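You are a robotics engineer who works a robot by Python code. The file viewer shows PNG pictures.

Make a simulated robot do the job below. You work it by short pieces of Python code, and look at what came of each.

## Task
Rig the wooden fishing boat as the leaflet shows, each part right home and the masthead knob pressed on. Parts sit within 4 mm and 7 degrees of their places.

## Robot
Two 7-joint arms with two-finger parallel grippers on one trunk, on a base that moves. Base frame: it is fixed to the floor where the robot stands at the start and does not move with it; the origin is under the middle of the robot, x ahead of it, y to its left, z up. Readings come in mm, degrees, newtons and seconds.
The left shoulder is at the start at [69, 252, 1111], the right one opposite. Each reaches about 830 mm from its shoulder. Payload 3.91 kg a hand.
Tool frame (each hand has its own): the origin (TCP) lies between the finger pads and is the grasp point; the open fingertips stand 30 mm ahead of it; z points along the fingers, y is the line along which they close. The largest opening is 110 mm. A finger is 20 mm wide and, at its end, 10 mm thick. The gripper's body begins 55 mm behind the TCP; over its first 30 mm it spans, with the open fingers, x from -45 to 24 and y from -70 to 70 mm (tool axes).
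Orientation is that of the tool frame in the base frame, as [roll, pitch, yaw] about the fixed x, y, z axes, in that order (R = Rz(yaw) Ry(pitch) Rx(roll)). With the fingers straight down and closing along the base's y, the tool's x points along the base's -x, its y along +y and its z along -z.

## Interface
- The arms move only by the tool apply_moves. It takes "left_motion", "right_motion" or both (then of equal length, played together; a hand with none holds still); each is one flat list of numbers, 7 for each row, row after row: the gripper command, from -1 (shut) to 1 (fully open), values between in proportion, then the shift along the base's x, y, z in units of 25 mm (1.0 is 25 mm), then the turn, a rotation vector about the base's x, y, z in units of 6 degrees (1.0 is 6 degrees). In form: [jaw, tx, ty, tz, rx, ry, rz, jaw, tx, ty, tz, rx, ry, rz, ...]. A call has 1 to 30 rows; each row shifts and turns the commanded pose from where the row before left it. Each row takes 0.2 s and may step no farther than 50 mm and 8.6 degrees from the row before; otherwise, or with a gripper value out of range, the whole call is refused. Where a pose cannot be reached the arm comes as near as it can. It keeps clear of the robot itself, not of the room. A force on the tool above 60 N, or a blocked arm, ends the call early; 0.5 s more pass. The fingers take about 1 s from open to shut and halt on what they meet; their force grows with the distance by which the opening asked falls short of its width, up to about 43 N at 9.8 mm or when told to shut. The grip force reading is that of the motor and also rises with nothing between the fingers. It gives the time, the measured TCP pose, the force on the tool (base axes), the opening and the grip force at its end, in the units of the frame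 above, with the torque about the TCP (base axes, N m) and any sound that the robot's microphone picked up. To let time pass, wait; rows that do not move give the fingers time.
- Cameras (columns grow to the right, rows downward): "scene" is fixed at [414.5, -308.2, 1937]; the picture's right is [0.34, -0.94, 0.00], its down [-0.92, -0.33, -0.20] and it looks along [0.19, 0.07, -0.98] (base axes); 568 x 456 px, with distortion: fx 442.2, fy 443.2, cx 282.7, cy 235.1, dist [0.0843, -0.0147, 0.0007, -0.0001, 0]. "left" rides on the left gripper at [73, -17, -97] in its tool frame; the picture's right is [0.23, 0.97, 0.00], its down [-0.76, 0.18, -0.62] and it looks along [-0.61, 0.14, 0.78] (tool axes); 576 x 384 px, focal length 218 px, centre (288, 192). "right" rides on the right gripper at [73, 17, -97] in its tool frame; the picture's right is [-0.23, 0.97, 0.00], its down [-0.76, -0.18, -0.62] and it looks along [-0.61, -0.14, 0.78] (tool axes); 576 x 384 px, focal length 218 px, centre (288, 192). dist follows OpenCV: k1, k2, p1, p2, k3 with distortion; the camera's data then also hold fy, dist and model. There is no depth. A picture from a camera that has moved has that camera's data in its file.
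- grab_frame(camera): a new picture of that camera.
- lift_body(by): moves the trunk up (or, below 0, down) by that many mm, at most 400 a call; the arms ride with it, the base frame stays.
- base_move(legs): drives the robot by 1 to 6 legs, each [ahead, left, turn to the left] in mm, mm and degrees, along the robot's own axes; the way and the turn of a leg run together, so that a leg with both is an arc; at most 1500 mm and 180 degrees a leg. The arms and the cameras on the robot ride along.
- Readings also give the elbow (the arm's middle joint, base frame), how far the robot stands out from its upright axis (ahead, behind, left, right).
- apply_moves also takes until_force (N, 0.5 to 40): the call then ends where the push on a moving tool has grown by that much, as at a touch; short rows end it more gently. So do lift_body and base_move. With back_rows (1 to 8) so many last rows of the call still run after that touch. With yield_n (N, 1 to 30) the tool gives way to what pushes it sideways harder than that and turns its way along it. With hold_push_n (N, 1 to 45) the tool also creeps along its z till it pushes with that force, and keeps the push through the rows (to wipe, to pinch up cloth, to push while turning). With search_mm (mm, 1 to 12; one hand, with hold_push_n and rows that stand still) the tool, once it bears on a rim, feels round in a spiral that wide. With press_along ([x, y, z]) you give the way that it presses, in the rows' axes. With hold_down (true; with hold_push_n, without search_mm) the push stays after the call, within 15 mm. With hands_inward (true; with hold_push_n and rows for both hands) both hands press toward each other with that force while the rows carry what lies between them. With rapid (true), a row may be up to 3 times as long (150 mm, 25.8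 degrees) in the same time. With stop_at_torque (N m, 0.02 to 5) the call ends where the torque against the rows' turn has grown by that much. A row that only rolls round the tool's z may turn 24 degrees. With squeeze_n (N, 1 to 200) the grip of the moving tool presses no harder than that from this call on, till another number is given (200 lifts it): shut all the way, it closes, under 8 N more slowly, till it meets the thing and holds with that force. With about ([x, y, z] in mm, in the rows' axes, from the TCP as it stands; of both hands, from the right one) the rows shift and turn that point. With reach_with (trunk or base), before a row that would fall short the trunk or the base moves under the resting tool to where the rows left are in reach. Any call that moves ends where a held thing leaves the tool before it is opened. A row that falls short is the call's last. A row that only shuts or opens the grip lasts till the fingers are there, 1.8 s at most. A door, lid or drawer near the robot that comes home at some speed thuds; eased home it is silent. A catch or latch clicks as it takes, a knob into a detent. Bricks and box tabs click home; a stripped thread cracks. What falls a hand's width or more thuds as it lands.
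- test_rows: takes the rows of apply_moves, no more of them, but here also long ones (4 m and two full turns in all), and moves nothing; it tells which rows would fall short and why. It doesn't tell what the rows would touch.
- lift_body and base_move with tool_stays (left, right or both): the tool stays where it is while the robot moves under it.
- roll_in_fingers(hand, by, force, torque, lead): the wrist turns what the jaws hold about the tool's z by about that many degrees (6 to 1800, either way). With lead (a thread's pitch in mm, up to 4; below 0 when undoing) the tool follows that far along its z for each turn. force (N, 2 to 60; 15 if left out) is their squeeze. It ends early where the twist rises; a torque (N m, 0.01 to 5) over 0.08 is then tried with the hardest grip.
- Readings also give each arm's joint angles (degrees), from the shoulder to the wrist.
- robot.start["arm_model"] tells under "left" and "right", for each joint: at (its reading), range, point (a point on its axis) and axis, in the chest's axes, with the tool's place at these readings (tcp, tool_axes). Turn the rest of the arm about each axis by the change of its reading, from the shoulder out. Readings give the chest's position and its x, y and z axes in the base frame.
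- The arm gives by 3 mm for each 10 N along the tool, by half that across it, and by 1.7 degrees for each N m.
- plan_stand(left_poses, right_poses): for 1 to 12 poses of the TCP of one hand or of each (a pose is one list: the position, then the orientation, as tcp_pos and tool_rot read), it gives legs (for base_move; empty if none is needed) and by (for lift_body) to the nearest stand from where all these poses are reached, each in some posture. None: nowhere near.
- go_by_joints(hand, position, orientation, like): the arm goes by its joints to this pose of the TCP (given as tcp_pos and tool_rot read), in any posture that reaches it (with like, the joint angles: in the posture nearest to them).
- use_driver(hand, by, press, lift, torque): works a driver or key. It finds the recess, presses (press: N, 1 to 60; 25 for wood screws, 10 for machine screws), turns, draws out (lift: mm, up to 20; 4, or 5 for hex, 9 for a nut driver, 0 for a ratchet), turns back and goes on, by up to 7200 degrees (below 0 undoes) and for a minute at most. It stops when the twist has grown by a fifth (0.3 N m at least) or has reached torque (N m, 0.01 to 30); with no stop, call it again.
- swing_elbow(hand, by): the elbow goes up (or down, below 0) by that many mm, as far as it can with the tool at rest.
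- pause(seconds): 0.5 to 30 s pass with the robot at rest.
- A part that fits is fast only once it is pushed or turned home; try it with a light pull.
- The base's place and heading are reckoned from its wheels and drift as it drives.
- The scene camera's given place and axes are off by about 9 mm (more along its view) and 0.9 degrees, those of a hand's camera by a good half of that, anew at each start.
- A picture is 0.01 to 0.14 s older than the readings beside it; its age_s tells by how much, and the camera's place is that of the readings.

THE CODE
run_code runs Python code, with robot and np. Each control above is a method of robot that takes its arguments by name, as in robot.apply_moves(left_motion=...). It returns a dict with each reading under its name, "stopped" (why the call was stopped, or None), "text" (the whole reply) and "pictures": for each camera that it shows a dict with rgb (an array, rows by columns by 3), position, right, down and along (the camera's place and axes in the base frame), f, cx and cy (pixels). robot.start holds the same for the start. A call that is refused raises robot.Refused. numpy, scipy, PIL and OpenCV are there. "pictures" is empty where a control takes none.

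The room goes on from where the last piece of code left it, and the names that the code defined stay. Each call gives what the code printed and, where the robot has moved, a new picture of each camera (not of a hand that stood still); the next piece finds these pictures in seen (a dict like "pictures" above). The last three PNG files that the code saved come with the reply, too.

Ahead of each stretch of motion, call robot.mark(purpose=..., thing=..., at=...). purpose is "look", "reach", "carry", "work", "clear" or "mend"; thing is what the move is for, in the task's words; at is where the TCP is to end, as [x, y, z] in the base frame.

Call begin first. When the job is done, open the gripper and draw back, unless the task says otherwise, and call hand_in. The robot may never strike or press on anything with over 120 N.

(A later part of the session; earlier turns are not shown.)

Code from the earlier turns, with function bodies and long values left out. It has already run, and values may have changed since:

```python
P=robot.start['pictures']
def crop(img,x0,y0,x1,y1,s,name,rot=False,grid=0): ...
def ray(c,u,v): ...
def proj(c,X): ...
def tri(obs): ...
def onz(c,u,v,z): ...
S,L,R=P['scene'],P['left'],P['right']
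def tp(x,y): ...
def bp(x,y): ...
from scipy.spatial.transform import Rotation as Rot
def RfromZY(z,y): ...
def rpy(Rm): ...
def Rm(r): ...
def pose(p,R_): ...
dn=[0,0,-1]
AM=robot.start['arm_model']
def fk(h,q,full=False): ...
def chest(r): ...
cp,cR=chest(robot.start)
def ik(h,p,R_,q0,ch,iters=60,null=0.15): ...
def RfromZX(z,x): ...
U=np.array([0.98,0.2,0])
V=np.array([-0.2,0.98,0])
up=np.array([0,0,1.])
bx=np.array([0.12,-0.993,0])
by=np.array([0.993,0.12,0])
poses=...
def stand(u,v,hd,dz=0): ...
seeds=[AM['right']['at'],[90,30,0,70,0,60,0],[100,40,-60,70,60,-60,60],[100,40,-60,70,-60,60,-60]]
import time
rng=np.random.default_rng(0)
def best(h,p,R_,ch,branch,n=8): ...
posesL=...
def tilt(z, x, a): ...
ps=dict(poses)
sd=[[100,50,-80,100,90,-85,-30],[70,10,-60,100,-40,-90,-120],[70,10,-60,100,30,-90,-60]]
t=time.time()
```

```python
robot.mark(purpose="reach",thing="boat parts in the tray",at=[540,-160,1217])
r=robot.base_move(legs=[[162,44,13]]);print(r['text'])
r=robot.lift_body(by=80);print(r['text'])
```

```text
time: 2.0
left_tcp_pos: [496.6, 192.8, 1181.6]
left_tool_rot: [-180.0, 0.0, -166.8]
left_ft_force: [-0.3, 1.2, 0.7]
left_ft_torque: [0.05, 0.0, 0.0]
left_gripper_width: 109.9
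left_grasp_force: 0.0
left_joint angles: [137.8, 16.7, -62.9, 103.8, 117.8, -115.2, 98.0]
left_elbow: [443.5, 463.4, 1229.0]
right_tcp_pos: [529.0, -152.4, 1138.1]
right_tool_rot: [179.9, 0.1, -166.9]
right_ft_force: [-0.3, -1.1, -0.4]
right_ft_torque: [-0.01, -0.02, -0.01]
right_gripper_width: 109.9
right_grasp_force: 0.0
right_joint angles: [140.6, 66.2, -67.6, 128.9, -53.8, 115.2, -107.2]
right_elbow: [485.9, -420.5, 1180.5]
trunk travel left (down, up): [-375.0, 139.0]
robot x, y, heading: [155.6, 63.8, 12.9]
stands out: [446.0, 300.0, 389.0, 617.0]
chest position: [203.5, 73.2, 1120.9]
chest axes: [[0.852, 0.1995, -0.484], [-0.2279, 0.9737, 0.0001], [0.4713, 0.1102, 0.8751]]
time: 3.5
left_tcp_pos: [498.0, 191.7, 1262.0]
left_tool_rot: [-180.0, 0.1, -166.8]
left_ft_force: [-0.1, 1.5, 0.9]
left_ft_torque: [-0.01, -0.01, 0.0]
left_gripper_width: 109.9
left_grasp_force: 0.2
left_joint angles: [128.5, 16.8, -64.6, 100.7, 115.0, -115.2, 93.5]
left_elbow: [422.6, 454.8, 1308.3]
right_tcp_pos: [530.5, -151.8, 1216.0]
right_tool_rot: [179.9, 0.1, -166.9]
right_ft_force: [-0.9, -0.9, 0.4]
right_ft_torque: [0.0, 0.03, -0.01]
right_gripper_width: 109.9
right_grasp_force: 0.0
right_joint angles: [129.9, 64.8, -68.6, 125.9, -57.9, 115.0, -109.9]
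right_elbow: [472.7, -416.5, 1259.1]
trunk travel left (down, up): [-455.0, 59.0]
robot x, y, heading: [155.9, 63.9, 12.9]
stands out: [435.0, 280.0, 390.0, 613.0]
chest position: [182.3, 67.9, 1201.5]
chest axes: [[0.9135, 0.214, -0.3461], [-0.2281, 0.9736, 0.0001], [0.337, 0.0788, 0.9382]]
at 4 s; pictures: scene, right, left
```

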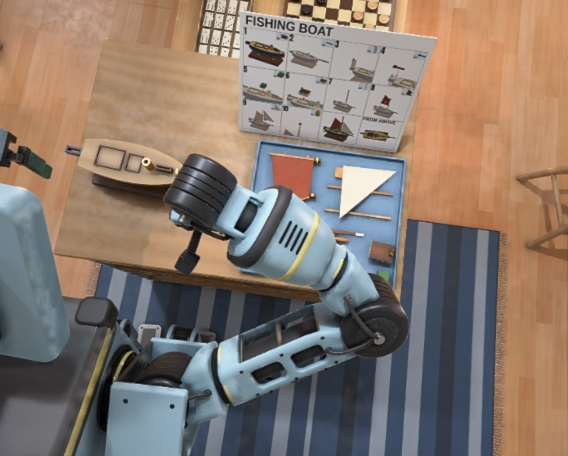

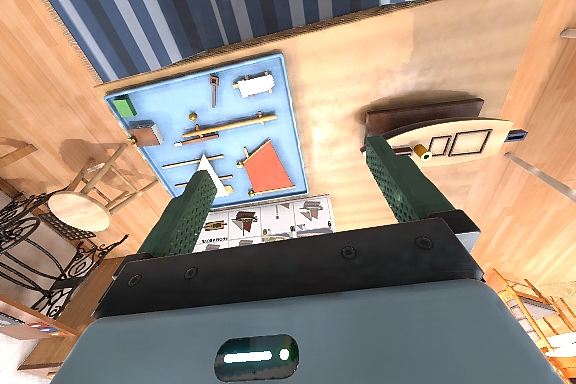

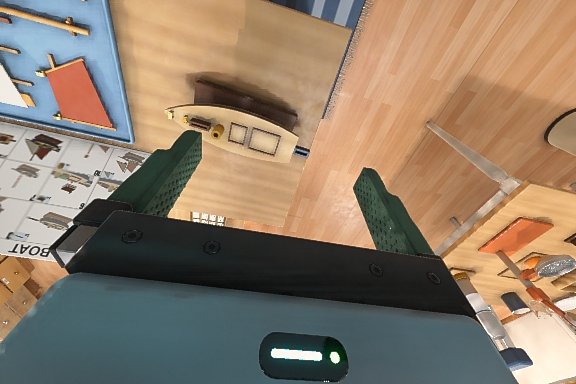

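```python
PICS={}
def keep(name,pics=None,st=None):
    pics=pics or seen
    for k,v in pics.items(): PICS[name+'_'+k[0]]=v
keep('p0',P);keep('p1')
ST=r
for z in(1050,1080,1100,1120):
    a,b=onz(S,239.5,11.5,z),onz(S,437,37.5,z);print(z,a,b,np.linalg.norm(a-b))
ch=chest(ST)
Rlook=tilt(dn,-U,52)
plook=np.array([845,-250,1045])
for br in(1,-1): print(best('right',plook,Rlook,ch,br,12))
q1=best('right',[770,-265,1110],Rlook,ch,-1,12);print(q1)
q0=np.array(ST['right_joint angles'])
for s in np.linspace(0,1,11):
    p,R_=fk('right',q0+(q1[0]-q0)*s);print((ch[1]@p+ch[0]).round(),(ch[1]@R_)[:,2].round(2))
```

```text
1050 [1029.9   17.4 1050. ] [1115.4 -414.5 1050. ] 440.2815689987488
1080 [1009.1    6.4 1080. ] [1091.7 -410.9 1080. ] 425.39634460112603
1100 [ 9.952e+02 -1.000e+00  1.100e+03] [1075.9 -408.5 1100. ] 415.413938138816
1120 [ 981.4   -8.3 1120. ] [1060.1 -406.1 1120. ] 405.510209489231
(array([ 100.38468537,   74.62702321,  -83.67146246,  100.88930218,
       -125.43558931,   43.58901116, -137.41652202]), np.float64(6.033833442766559e-13), np.float64(34.58347797517018), array([ 442.25908239, -451.45249341, 1177.76065997]))
(array([ 91.81156294,  74.14095485, -73.26806566, 100.89509787,
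        54.14786522, -45.66598975,  40.488319  ]), np.float64(6.226141499877695e-13), np.float64(43.10490212782831), array([ 441.52780465, -450.89731536, 1165.23507975]))
(array([ 95.20025172,  86.48198935, -68.45292102, 116.94452275,
        60.71677556, -53.33459218,  41.12284864]), np.float64(5.032944787235127e-13), np.float64(27.055477252760596), array([ 381.65755278, -483.60466929, 1192.65489391]))
[ 531. -153. 1216.] [ 0.  0. -1.]
[ 507. -104. 1215.] [-0.21  0.32 -0.92]
[ 492.  -62. 1240.] [-0.37  0.6  -0.71]
[ 500.  -33. 1282.] [-0.41  0.83 -0.39]
[ 534.  -22. 1326.] [-0.29  0.96 -0.07]
[ 592.  -31. 1356.] [-0.04  0.98  0.19]
[ 663.  -60. 1359.] [0.29 0.91 0.3 ]
[ 731. -104. 1329.] [0.61 0.75 0.25]
[ 778. -158. 1269.] [0.83 0.55 0.03]
[ 792. -214. 1191.] [ 0.9   0.34 -0.29]
[ 770. -265. 1110.] [ 0.77  0.16 -0.62]
at 4 s; pictures: none, as the robot has not moved
```

```python
Rlook=tilt(dn,-U,42);plook=np.array([885,-235,1050.])
q1=best('right',plook,Rlook,ch,-1,12);print(q1)
for s in np.linspace(0,1,11):
    p,R_=fk('right',q0+(q1[0]-q0)*s);print((ch[1]@p+ch[0]).round(),(ch[1]@R_)[:,2].round(2))
robot.mark(purpose="look",thing="leaflet",at=plook.tolist())
r=robot.go_by_joints(hand='right',position=plook.tolist(),orientation=rpy(Rlook),like=q1[0].tolist());print(r['text']);ST=r
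g=robot.grab_frame(camera='right');c=g['pictures']['right'];PICS['p2_r']=c
crop(c['rgb'],40,0,540,260,3,'a.png',rot=True)
```

```text
(array([105.1124015 ,  63.84467886, -83.33073085,  85.78634045,
        68.36495625, -53.89194392,  29.44780581]), np.float64(4.1216638023524435e-13), np.float64(58.21365955014306), array([ 491.74313988, -411.71280594, 1182.49425772]))
[ 531. -153. 1216.] [ 0.  0. -1.]
[ 516.  -95. 1222.] [-0.24  0.33 -0.91]
[ 514.  -45. 1256.] [-0.4   0.62 -0.67]
[ 539.  -10. 1304.] [-0.42  0.84 -0.33]
[ 596.    4. 1350.] [-0.26  0.96  0.01]
[ 677.   -5. 1374.] [0.03 0.97 0.25]
[ 768.  -36. 1363.] [0.39 0.87 0.32]
[ 848.  -83. 1315.] [0.7  0.69 0.2 ]
[ 900. -138. 1235.] [ 0.88  0.47 -0.08]
[ 913. -191. 1141.] [ 0.86  0.28 -0.42]
[ 885. -235. 1050.] [ 0.66  0.13 -0.74]
time: 8.4
left_tcp_pos: [497.5, 191.5, 1262.5]
left_tool_rot: [-180.0, 0.0, -166.8]
left_ft_force: [0.3, -0.7, -0.3]
left_ft_torque: [-0.01, 0.01, -0.05]
left_gripper_width: 109.9
left_grasp_force: 0.1
left_joint angles: [127.7, 16.9, -64.9, 100.8, 114.8, -114.9, 93.3]
left_elbow: [421.9, 456.8, 1311.1]
right_tcp_pos: [886.3, -234.9, 1050.5]
right_tool_rot: [179.8, 42.1, -168.5]
right_ft_force: [0.3, -0.3, 0.3]
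right_ft_torque: [-0.01, -0.01, -0.04]
right_gripper_width: 109.9
right_grasp_force: 0.0
right_joint angles: [102.9, 63.4, -81.4, 84.9, 68.2, -53.9, 28.6]
right_elbow: [491.7, -411.6, 1183.5]
trunk travel left (down, up): [-455.0, 59.0]
robot x, y, heading: [155.8, 63.9, 12.9]
stands out: [673.0, 280.0, 391.0, 602.0]
chest position: [178.8, 68.7, 1205.4]
chest axes: [[0.9163, 0.2146, -0.3381], [-0.228, 0.9737, 0.0], [0.3292, 0.0771, 0.9411]]
at 8 s; pictures: scene, right, a.png
```

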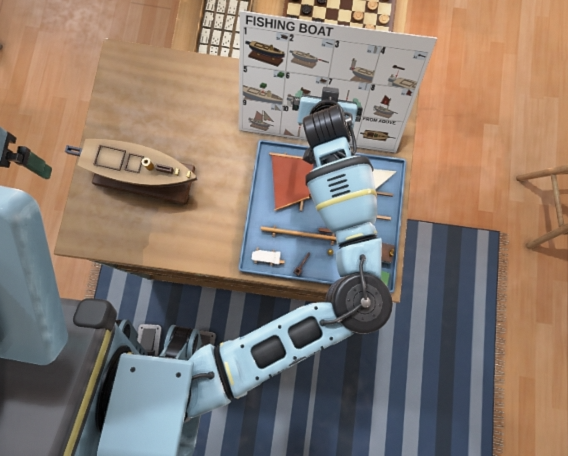

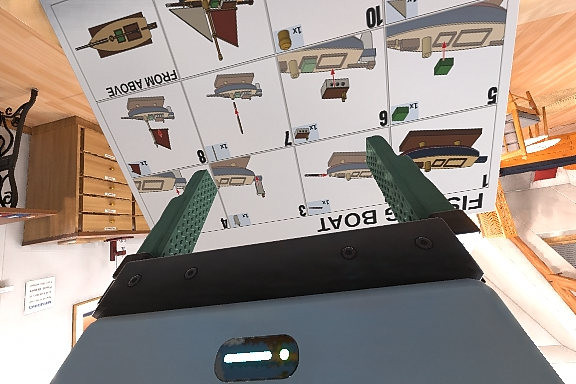

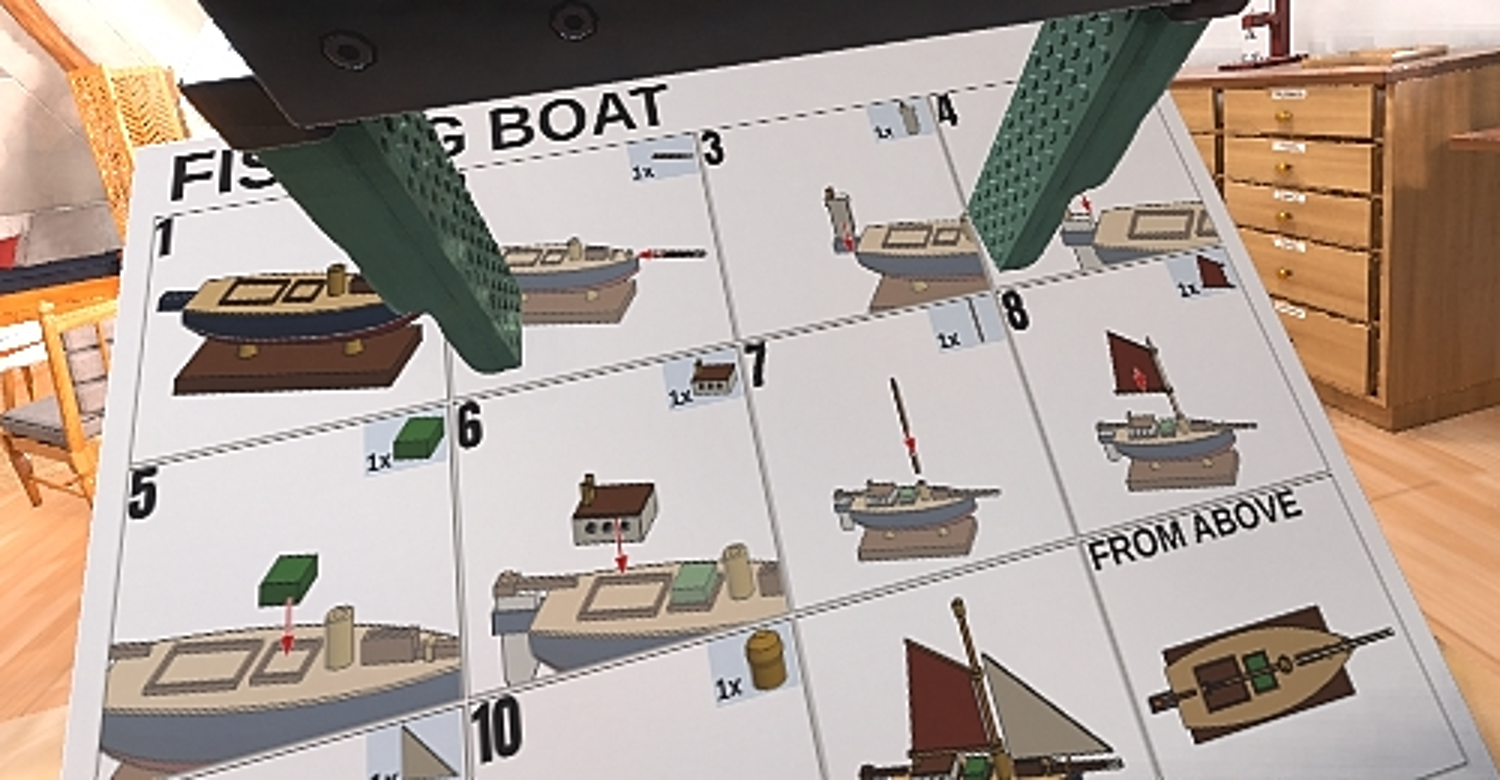

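```python
crop(c['rgb'],160,140,340,225,8,'a.png',rot=True)
crop(c['rgb'],260,10,400,115,10,'b.png',rot=True)
crop(c['rgb'],60,0,270,160,7,'c.png',rot=True)
```

```text
at 8 s; pictures: a.png, b.png, c.png
```

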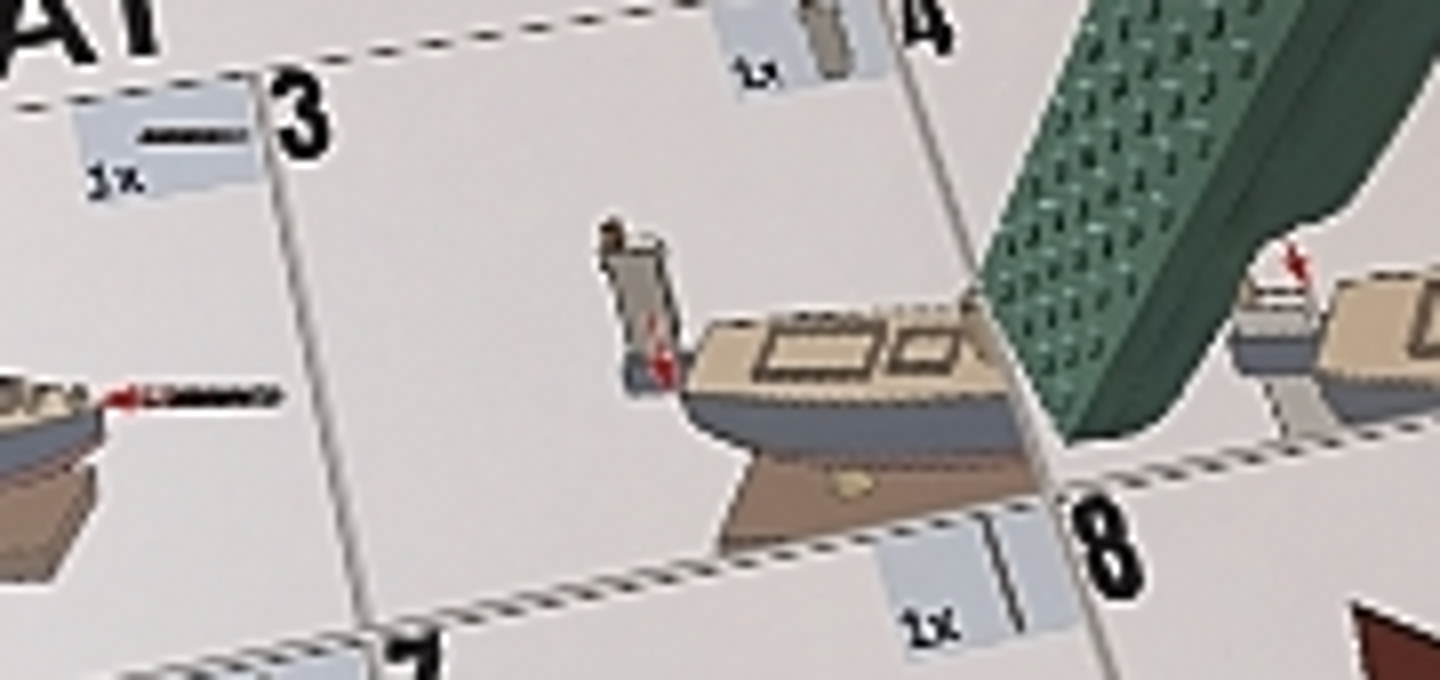

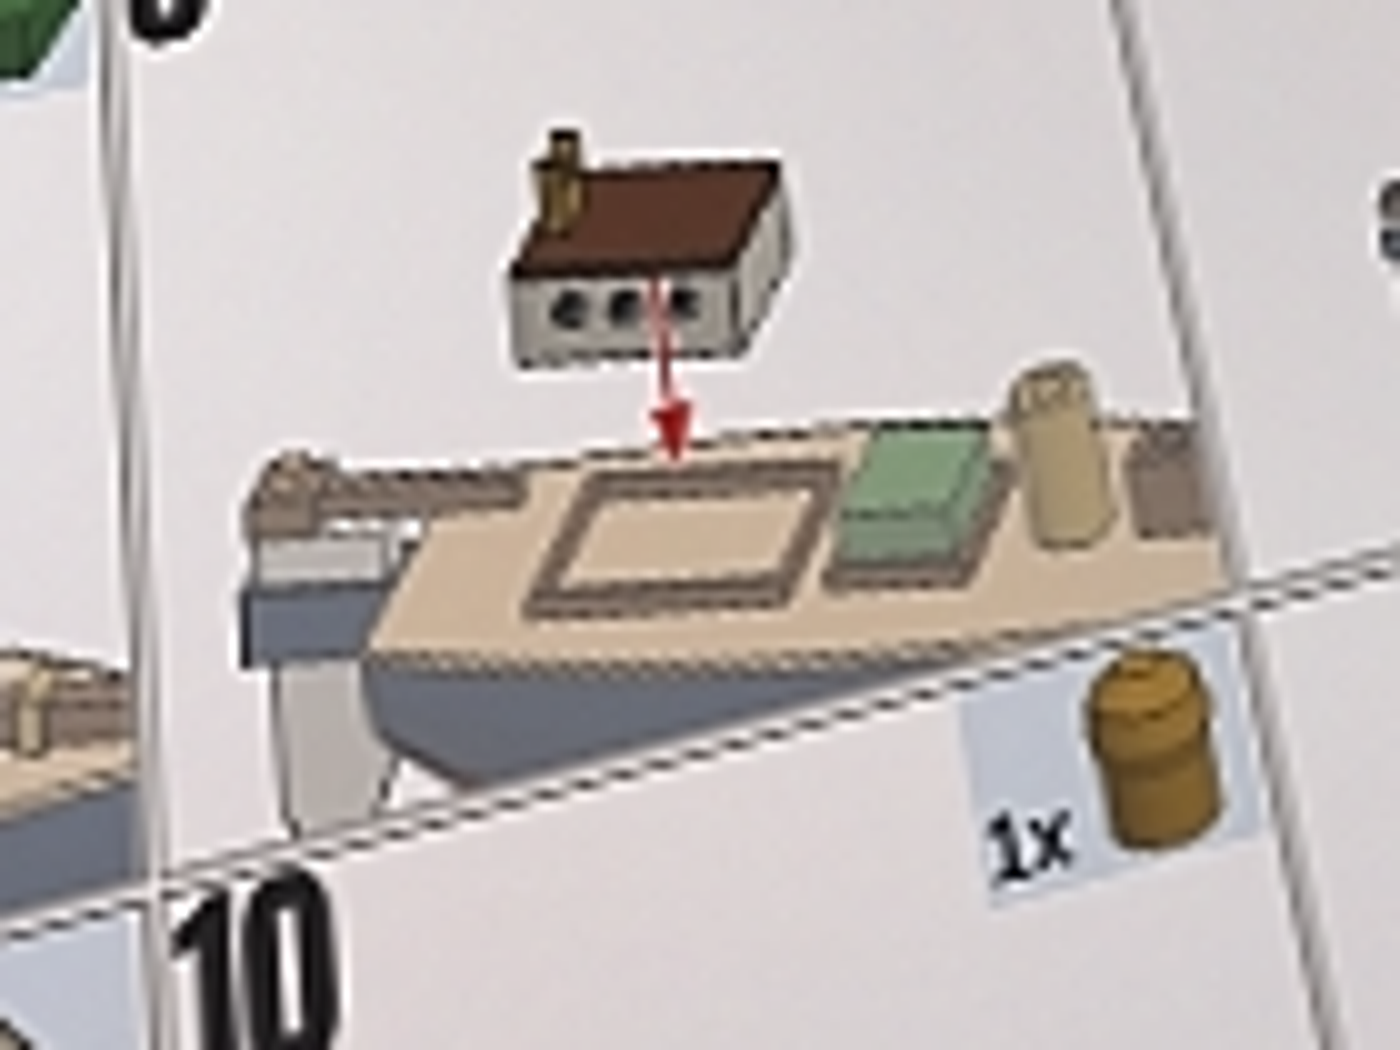

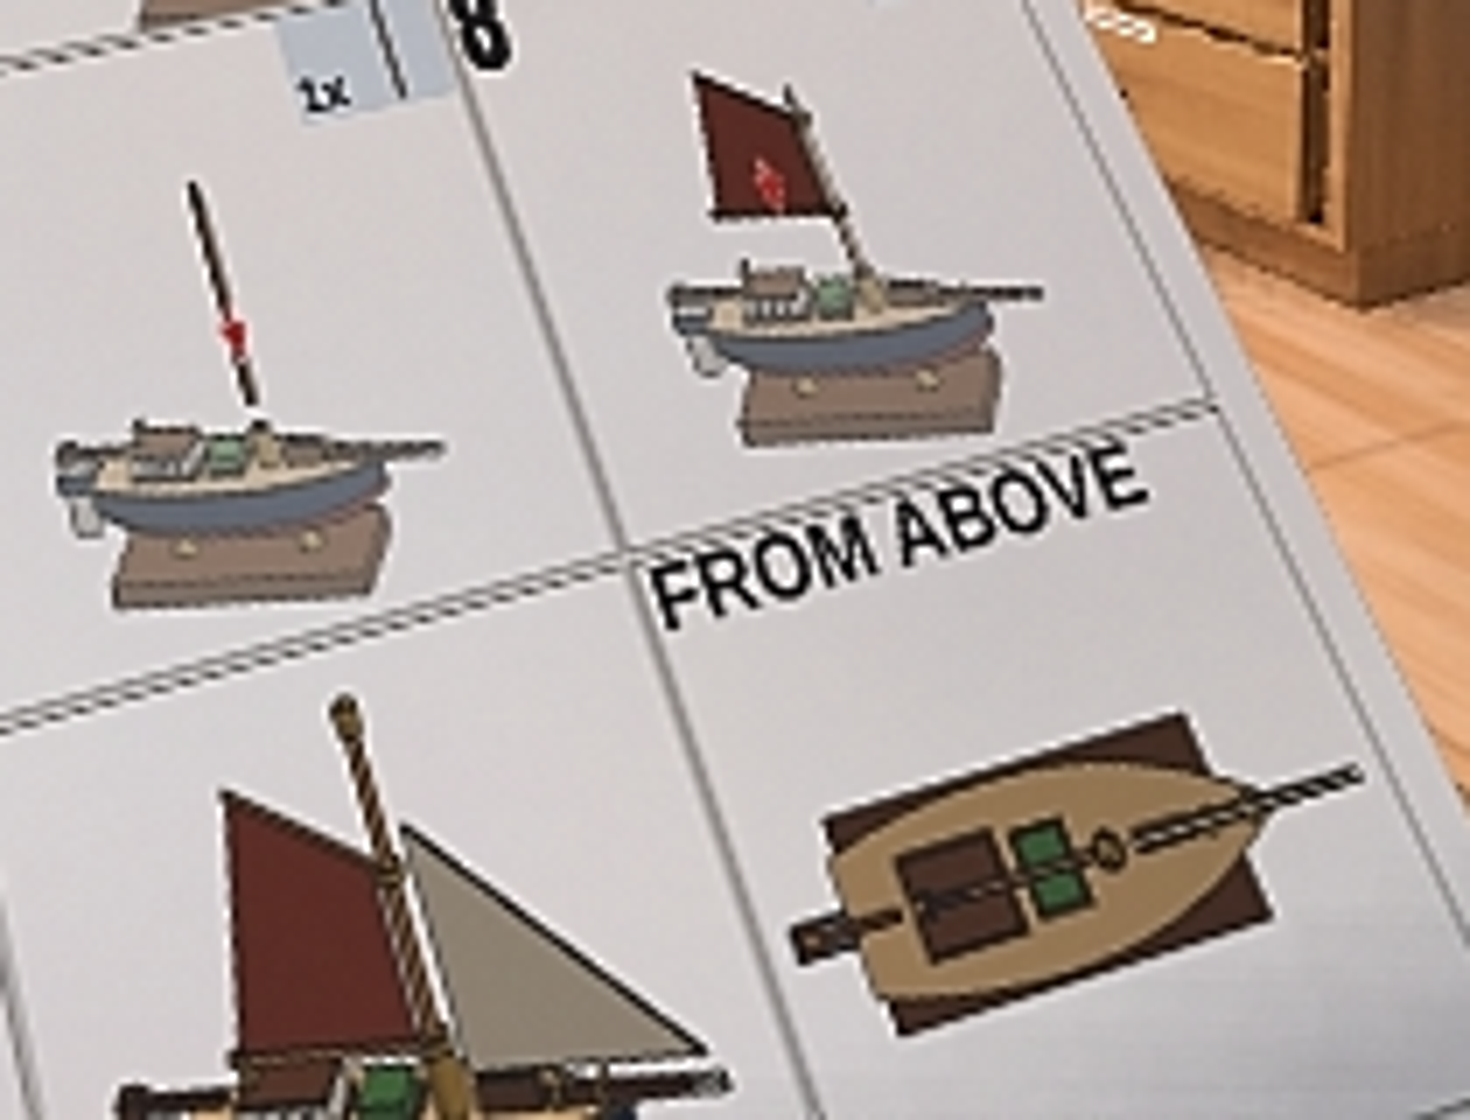

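```python
from scipy.spatial.transform import Slerp
from scipy.ndimage import gaussian_filter1d
JAW={'left':1.0,'right':1.0}
def jw(mm): return float(np.clip(mm/55-1,-1,1))
def cur(h): return np.array(ST[h+'_tcp_pos']),Rm(ST[h+'_tool_rot'])
def path(h,wps,v=36,w=7.8,n=None,smooth=18,start=None):
    p0,R0=start or cur(h);Ps=[p0];Rs=[R0]
    for p,R_ in wps:
        Ps.append(np.array(p,float) if p is not None else Ps[-1]);Rs.append(R_ if R_ is not None else Rs[-1])
    T=[0]
    for i in range(1,len(Ps)):
        a=np.degrees(np.linalg.norm(Rot.from_matrix(Rs[i]@Rs[i-1].T).as_rotvec()))
        T.append(T[-1]+max(np.linalg.norm(Ps[i]-Ps[i-1])/v,a/w,1e-3))
    T=np.array(T);Ps=np.array(Ps)
    N=n or max(2,int(np.ceil(T[-1]+1.6)))
    wt=np.ones(N)
    if N>=4: wt[0]=wt[-1]=0.35; 
    if N>=6: wt[1]=wt[-2]=0.85
    s=np.r_[0,np.cumsum(wt)];s=s/s[-1]*T[-1];s[-1]=T[-1]
    tt=np.linspace(0,T[-1],400);D=np.stack([np.interp(tt,T,Ps[:,k]) for k in range(3)],1)
    if len(Ps)>2 and smooth:
        sg=max(1,smooth/v/T[-1]*400);pad=399
        E=np.vstack([2*D[0]-D[:0:-1],D,2*D[-1]-D[-2::-1]]);D=gaussian_filter1d(E,sg,axis=0)[pad:pad+400]
    pp=np.stack([np.interp(s,tt,D[:,k]) for k in range(3)],1);pp[0]=Ps[0];pp[-1]=Ps[-1]
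    rr=Slerp(T,Rot.from_matrix(Rs))(s)
    return pp,rr
def rows(h,wps,jaw=None,**k):
    pp,rr=path(h,wps,**k);out=[]
    for i in range(1,len(pp)):
        out+=[JAW[h] if jaw is None else jaw]+((pp[i]-pp[i-1])/25).tolist()+(np.degrees((rr[i]*rr[i-1].inv()).as_rotvec())/6).tolist()
    return out
def brief(r,hs=('left','right')):
    print('t',r['time'],'stopped',r['stopped'])
    for h in hs: print(h,r[h+'_tcp_pos'],r[h+'_tool_rot'],'F',r[h+'_ft_force'],'T',r[h+'_ft_torque'],'w',r[h+'_gripper_width'],r[h+'_grasp_force'],'q',r[h+'_joint angles'])
    known=('time','left_','right_','trunk','robot x','stands','chest')
    for l in r['text'].split('\n'):
        if not l.startswith(known): print('>>',l)
def run(mot,**k):
    global ST
    r=robot.apply_moves(**{h+'_motion':m for h,m in mot.items()},**k);ST=r
    for h,m in mot.items(): JAW[h]=m[-7]
    brief(r,tuple(mot));return r
def test(h,wps,**k):
    m=rows(h,wps,**k);print(len(m)//7,'rows:',robot.test_rows(**{h+'_motion':m})['text'])
def go(h,wps,jaw=None,v=36,w=7.8,n=None,smooth=18,**k):
    return run({h:rows(h,wps,jaw,v=v,w=w,n=n,smooth=smooth)},**k)
def snap(name,cam):
    c=robot.grab_frame(camera=cam)['pictures'][cam];c=dict(c)
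    if cam!='scene': c['tp'],c['tR']=cur(cam);c['hand']=cam
    PICS[name]=c;return c
Rmid=RfromZX(dn,-U-0.7*V)
wp=[([800,-300,985],Rmid)]
test('right',wp)
robot.mark(purpose="reach",thing="bowsprit",at=[690,-405,855])
go('right',wp,jaw=jw(30))
c=snap('p3','right');crop(c['rgb'],0,0,576,290,2.5,'a.png',rot=True)
```

```text
9 rows: every row is in reach
t 10.7 stopped None
right [798.4, -300.4, 985.2] [-179.9, 0.1, -133.5] F [0.7, 0.1, 0.0] T [0.0, 0.01, 0.01] w 30.2 0.1 q [104.0, 60.0, -85.1, 70.4, 87.3, -88.9, -23.1]
>> right joints allow a turn about the tool's z of: [190.0, -140.0]
at 11 s; pictures: scene, right, a.png
```

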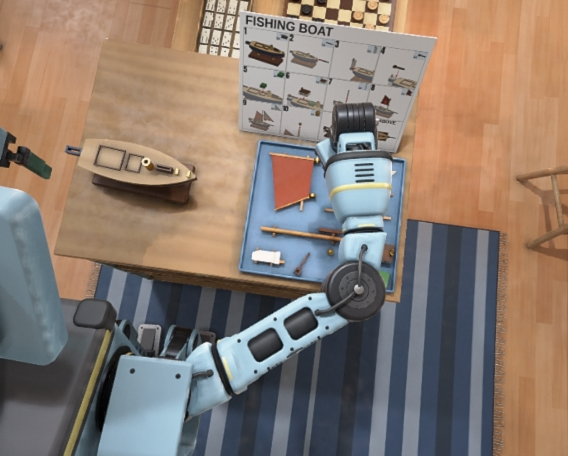

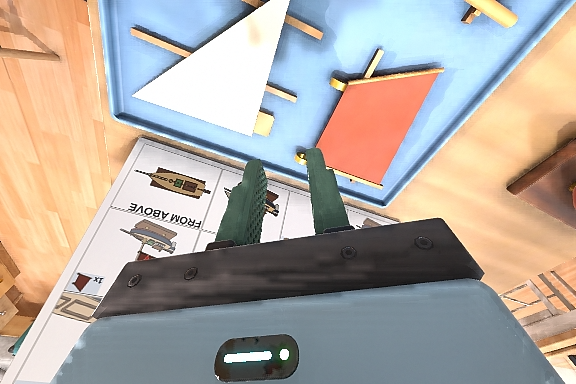

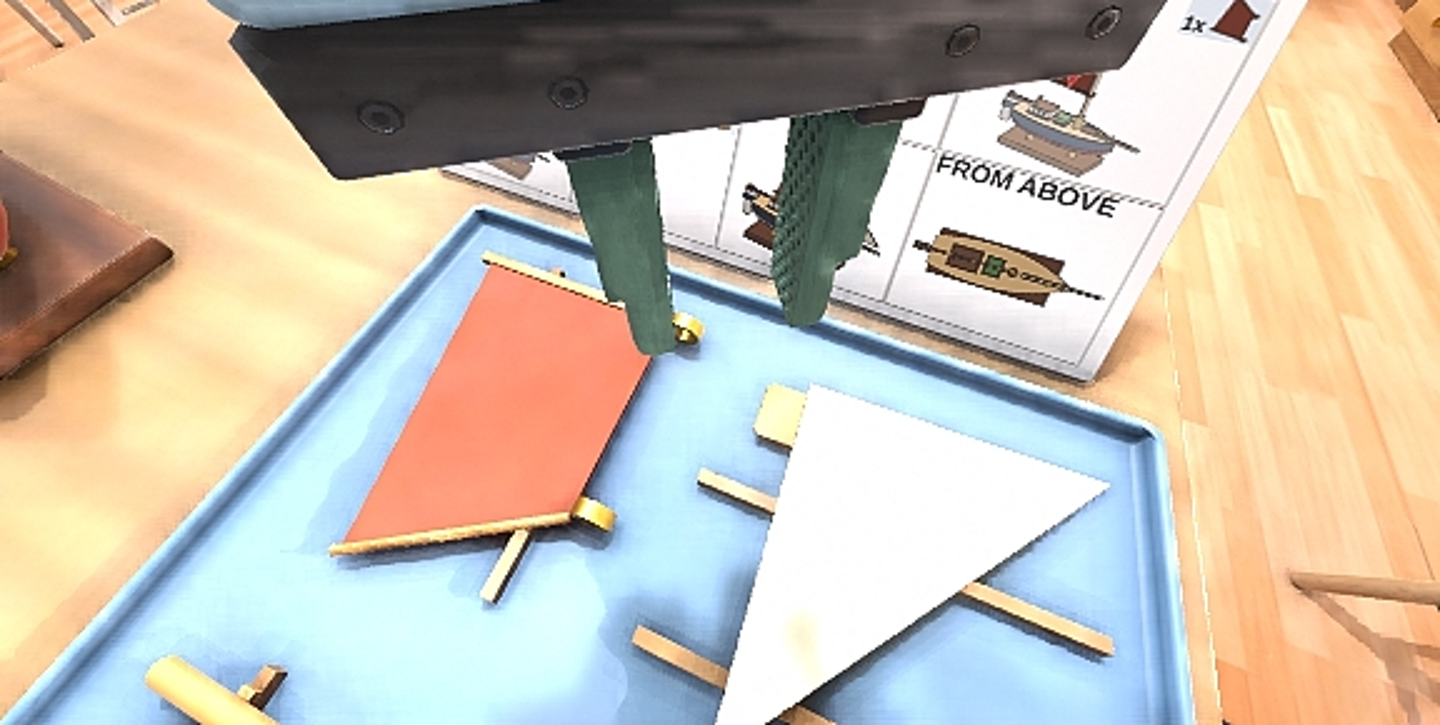

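```python
Rsp=RfromZX(dn,[0.216,-0.976,0])
wp=[([690,-410,915],Rsp)]
test('right',wp)
go('right',wp,jaw=jw(30))
c=snap('p4','right');crop(c['rgb'],0,0,576,290,2.5,'a.png',grid=20)
crop(PICS['p3']['rgb'],100,0,540,220,3.3,'b.png',grid=20)
crop(PICS['p1_r']['rgb'],90,40,330,220,6,'c.png',grid=20)
```

```text
9 rows: every row is in reach
t 12.9 stopped None
right [689.9, -410.6, 915.2] [-179.8, -0.3, -77.5] F [0.0, -1.1, 0.4] T [-0.02, 0.0, 0.0] w 30.2 0.1 q [91.8, 82.8, -85.9, 87.9, 87.9, -76.0, -84.0]
>> right joints allow a turn about the tool's z of: [250.0, -80.0]
at 13 s; pictures: scene, right, a.png, b.png, c.png
```

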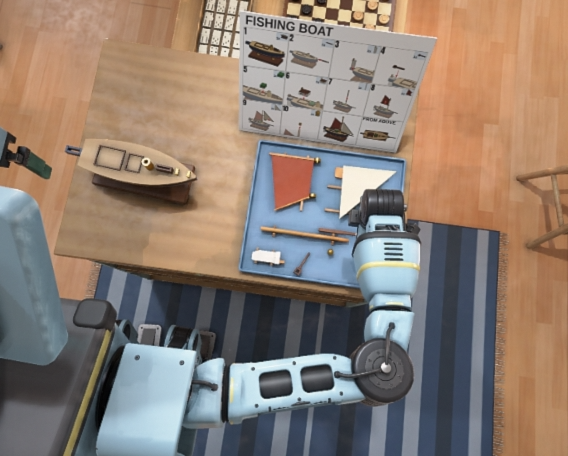

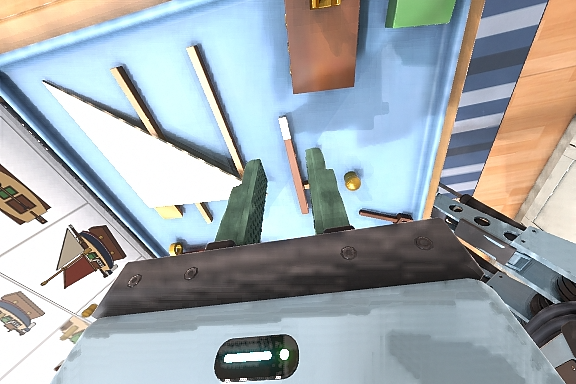

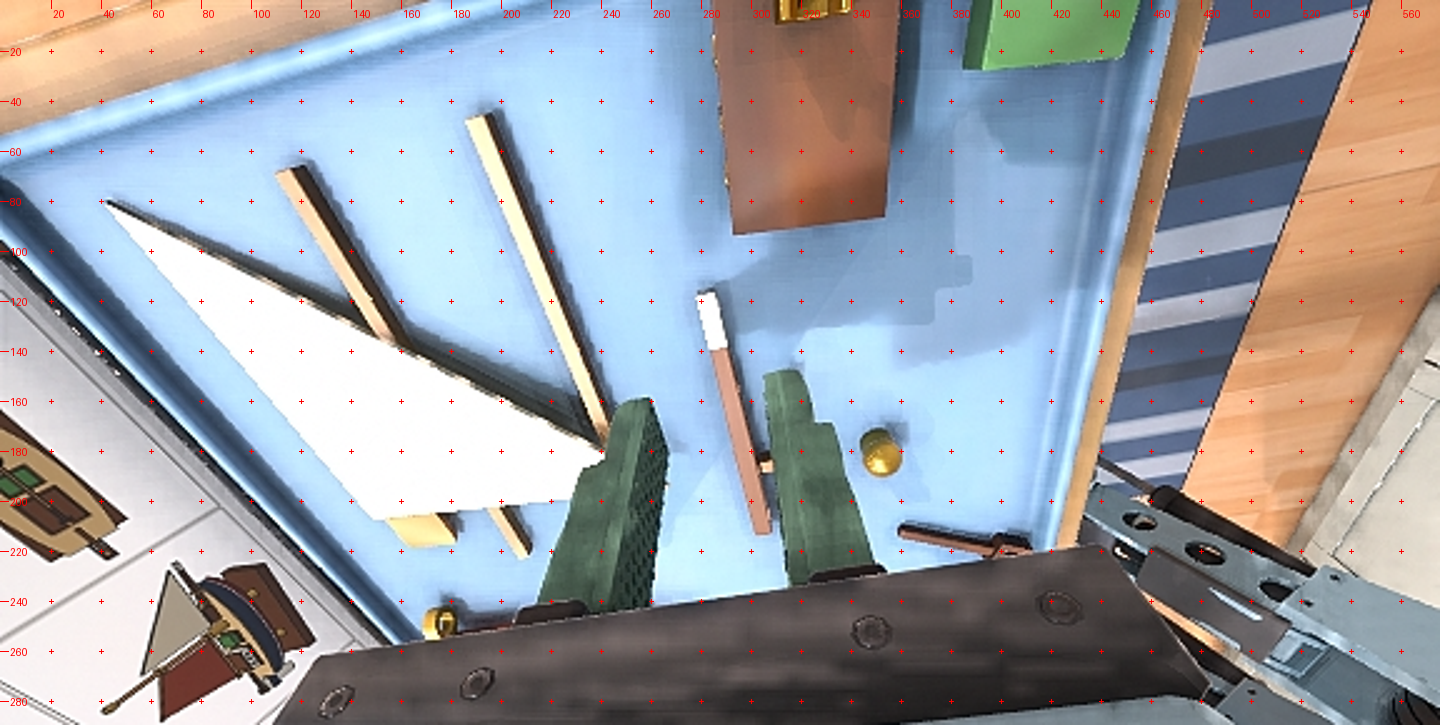

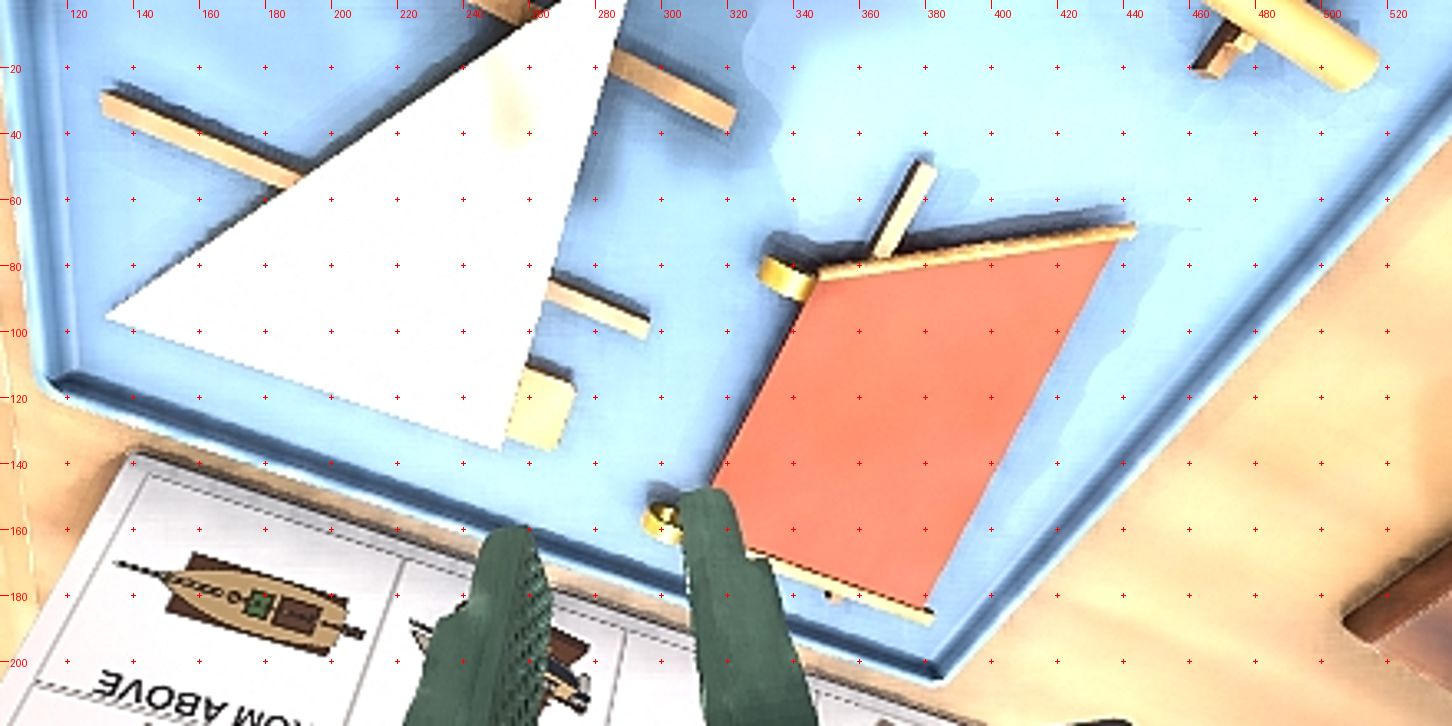

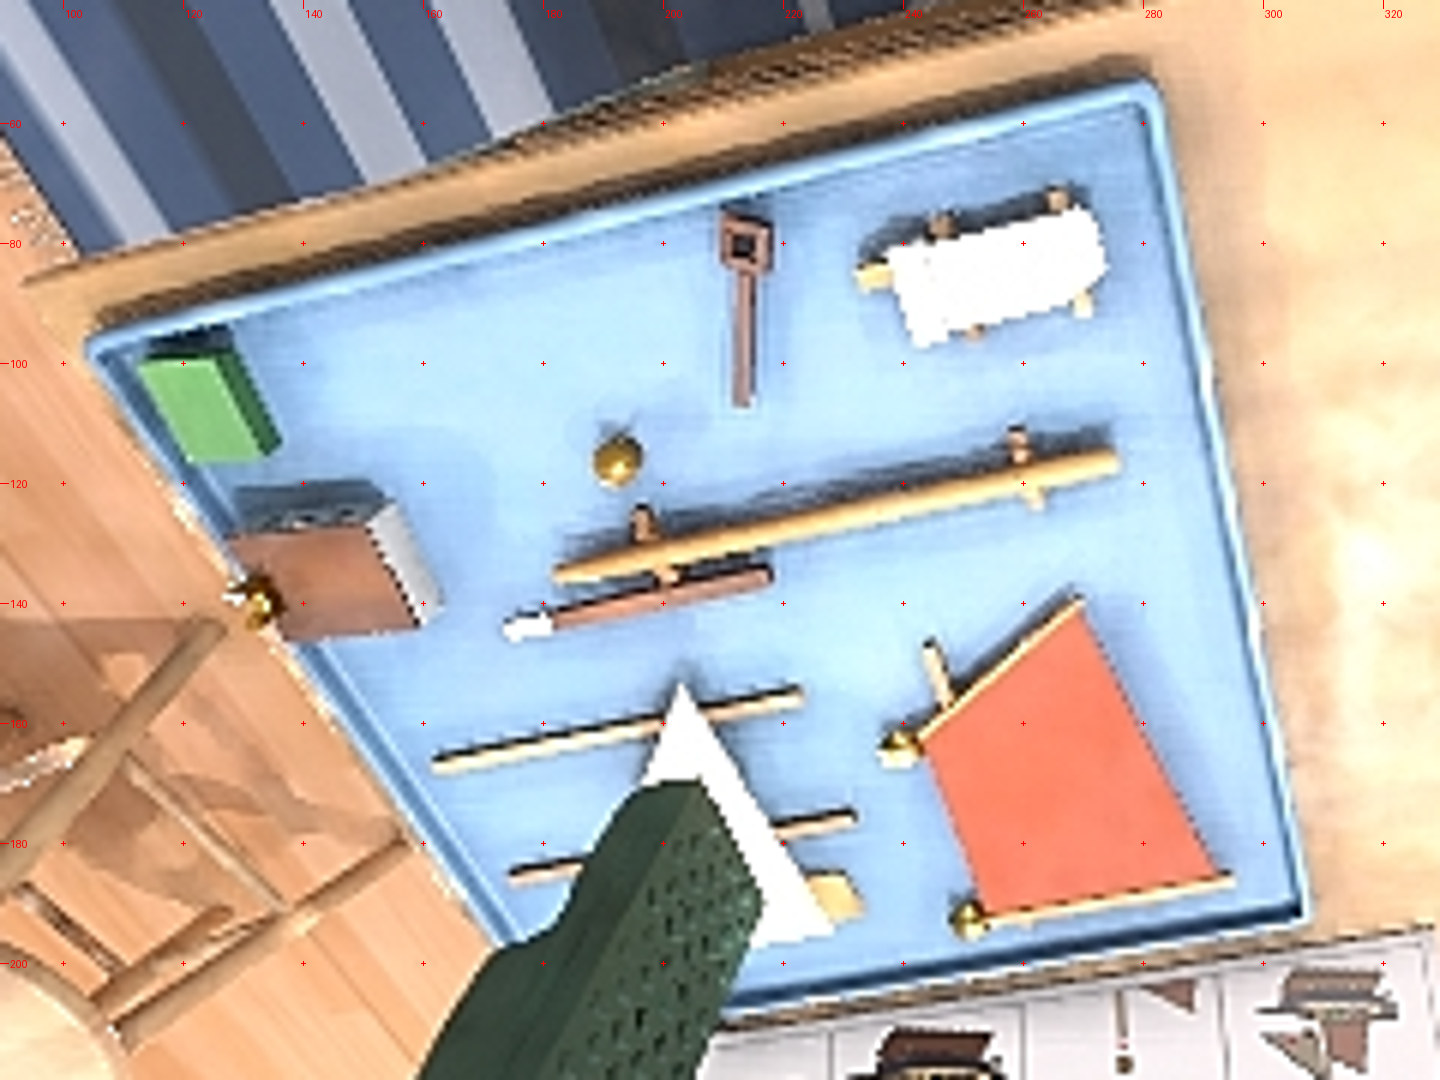

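```python
crop(PICS['p4']['rgb'],20,30,280,260,5,'a.png',grid=20)
crop(PICS['p4']['rgb'],230,0,470,240,5,'b.png',grid=20)
crop(PICS['p1_l']['rgb'],0,0,320,180,4.5,'c.png',grid=20)
```

```text
at 13 s; pictures: a.png, b.png, c.png
```

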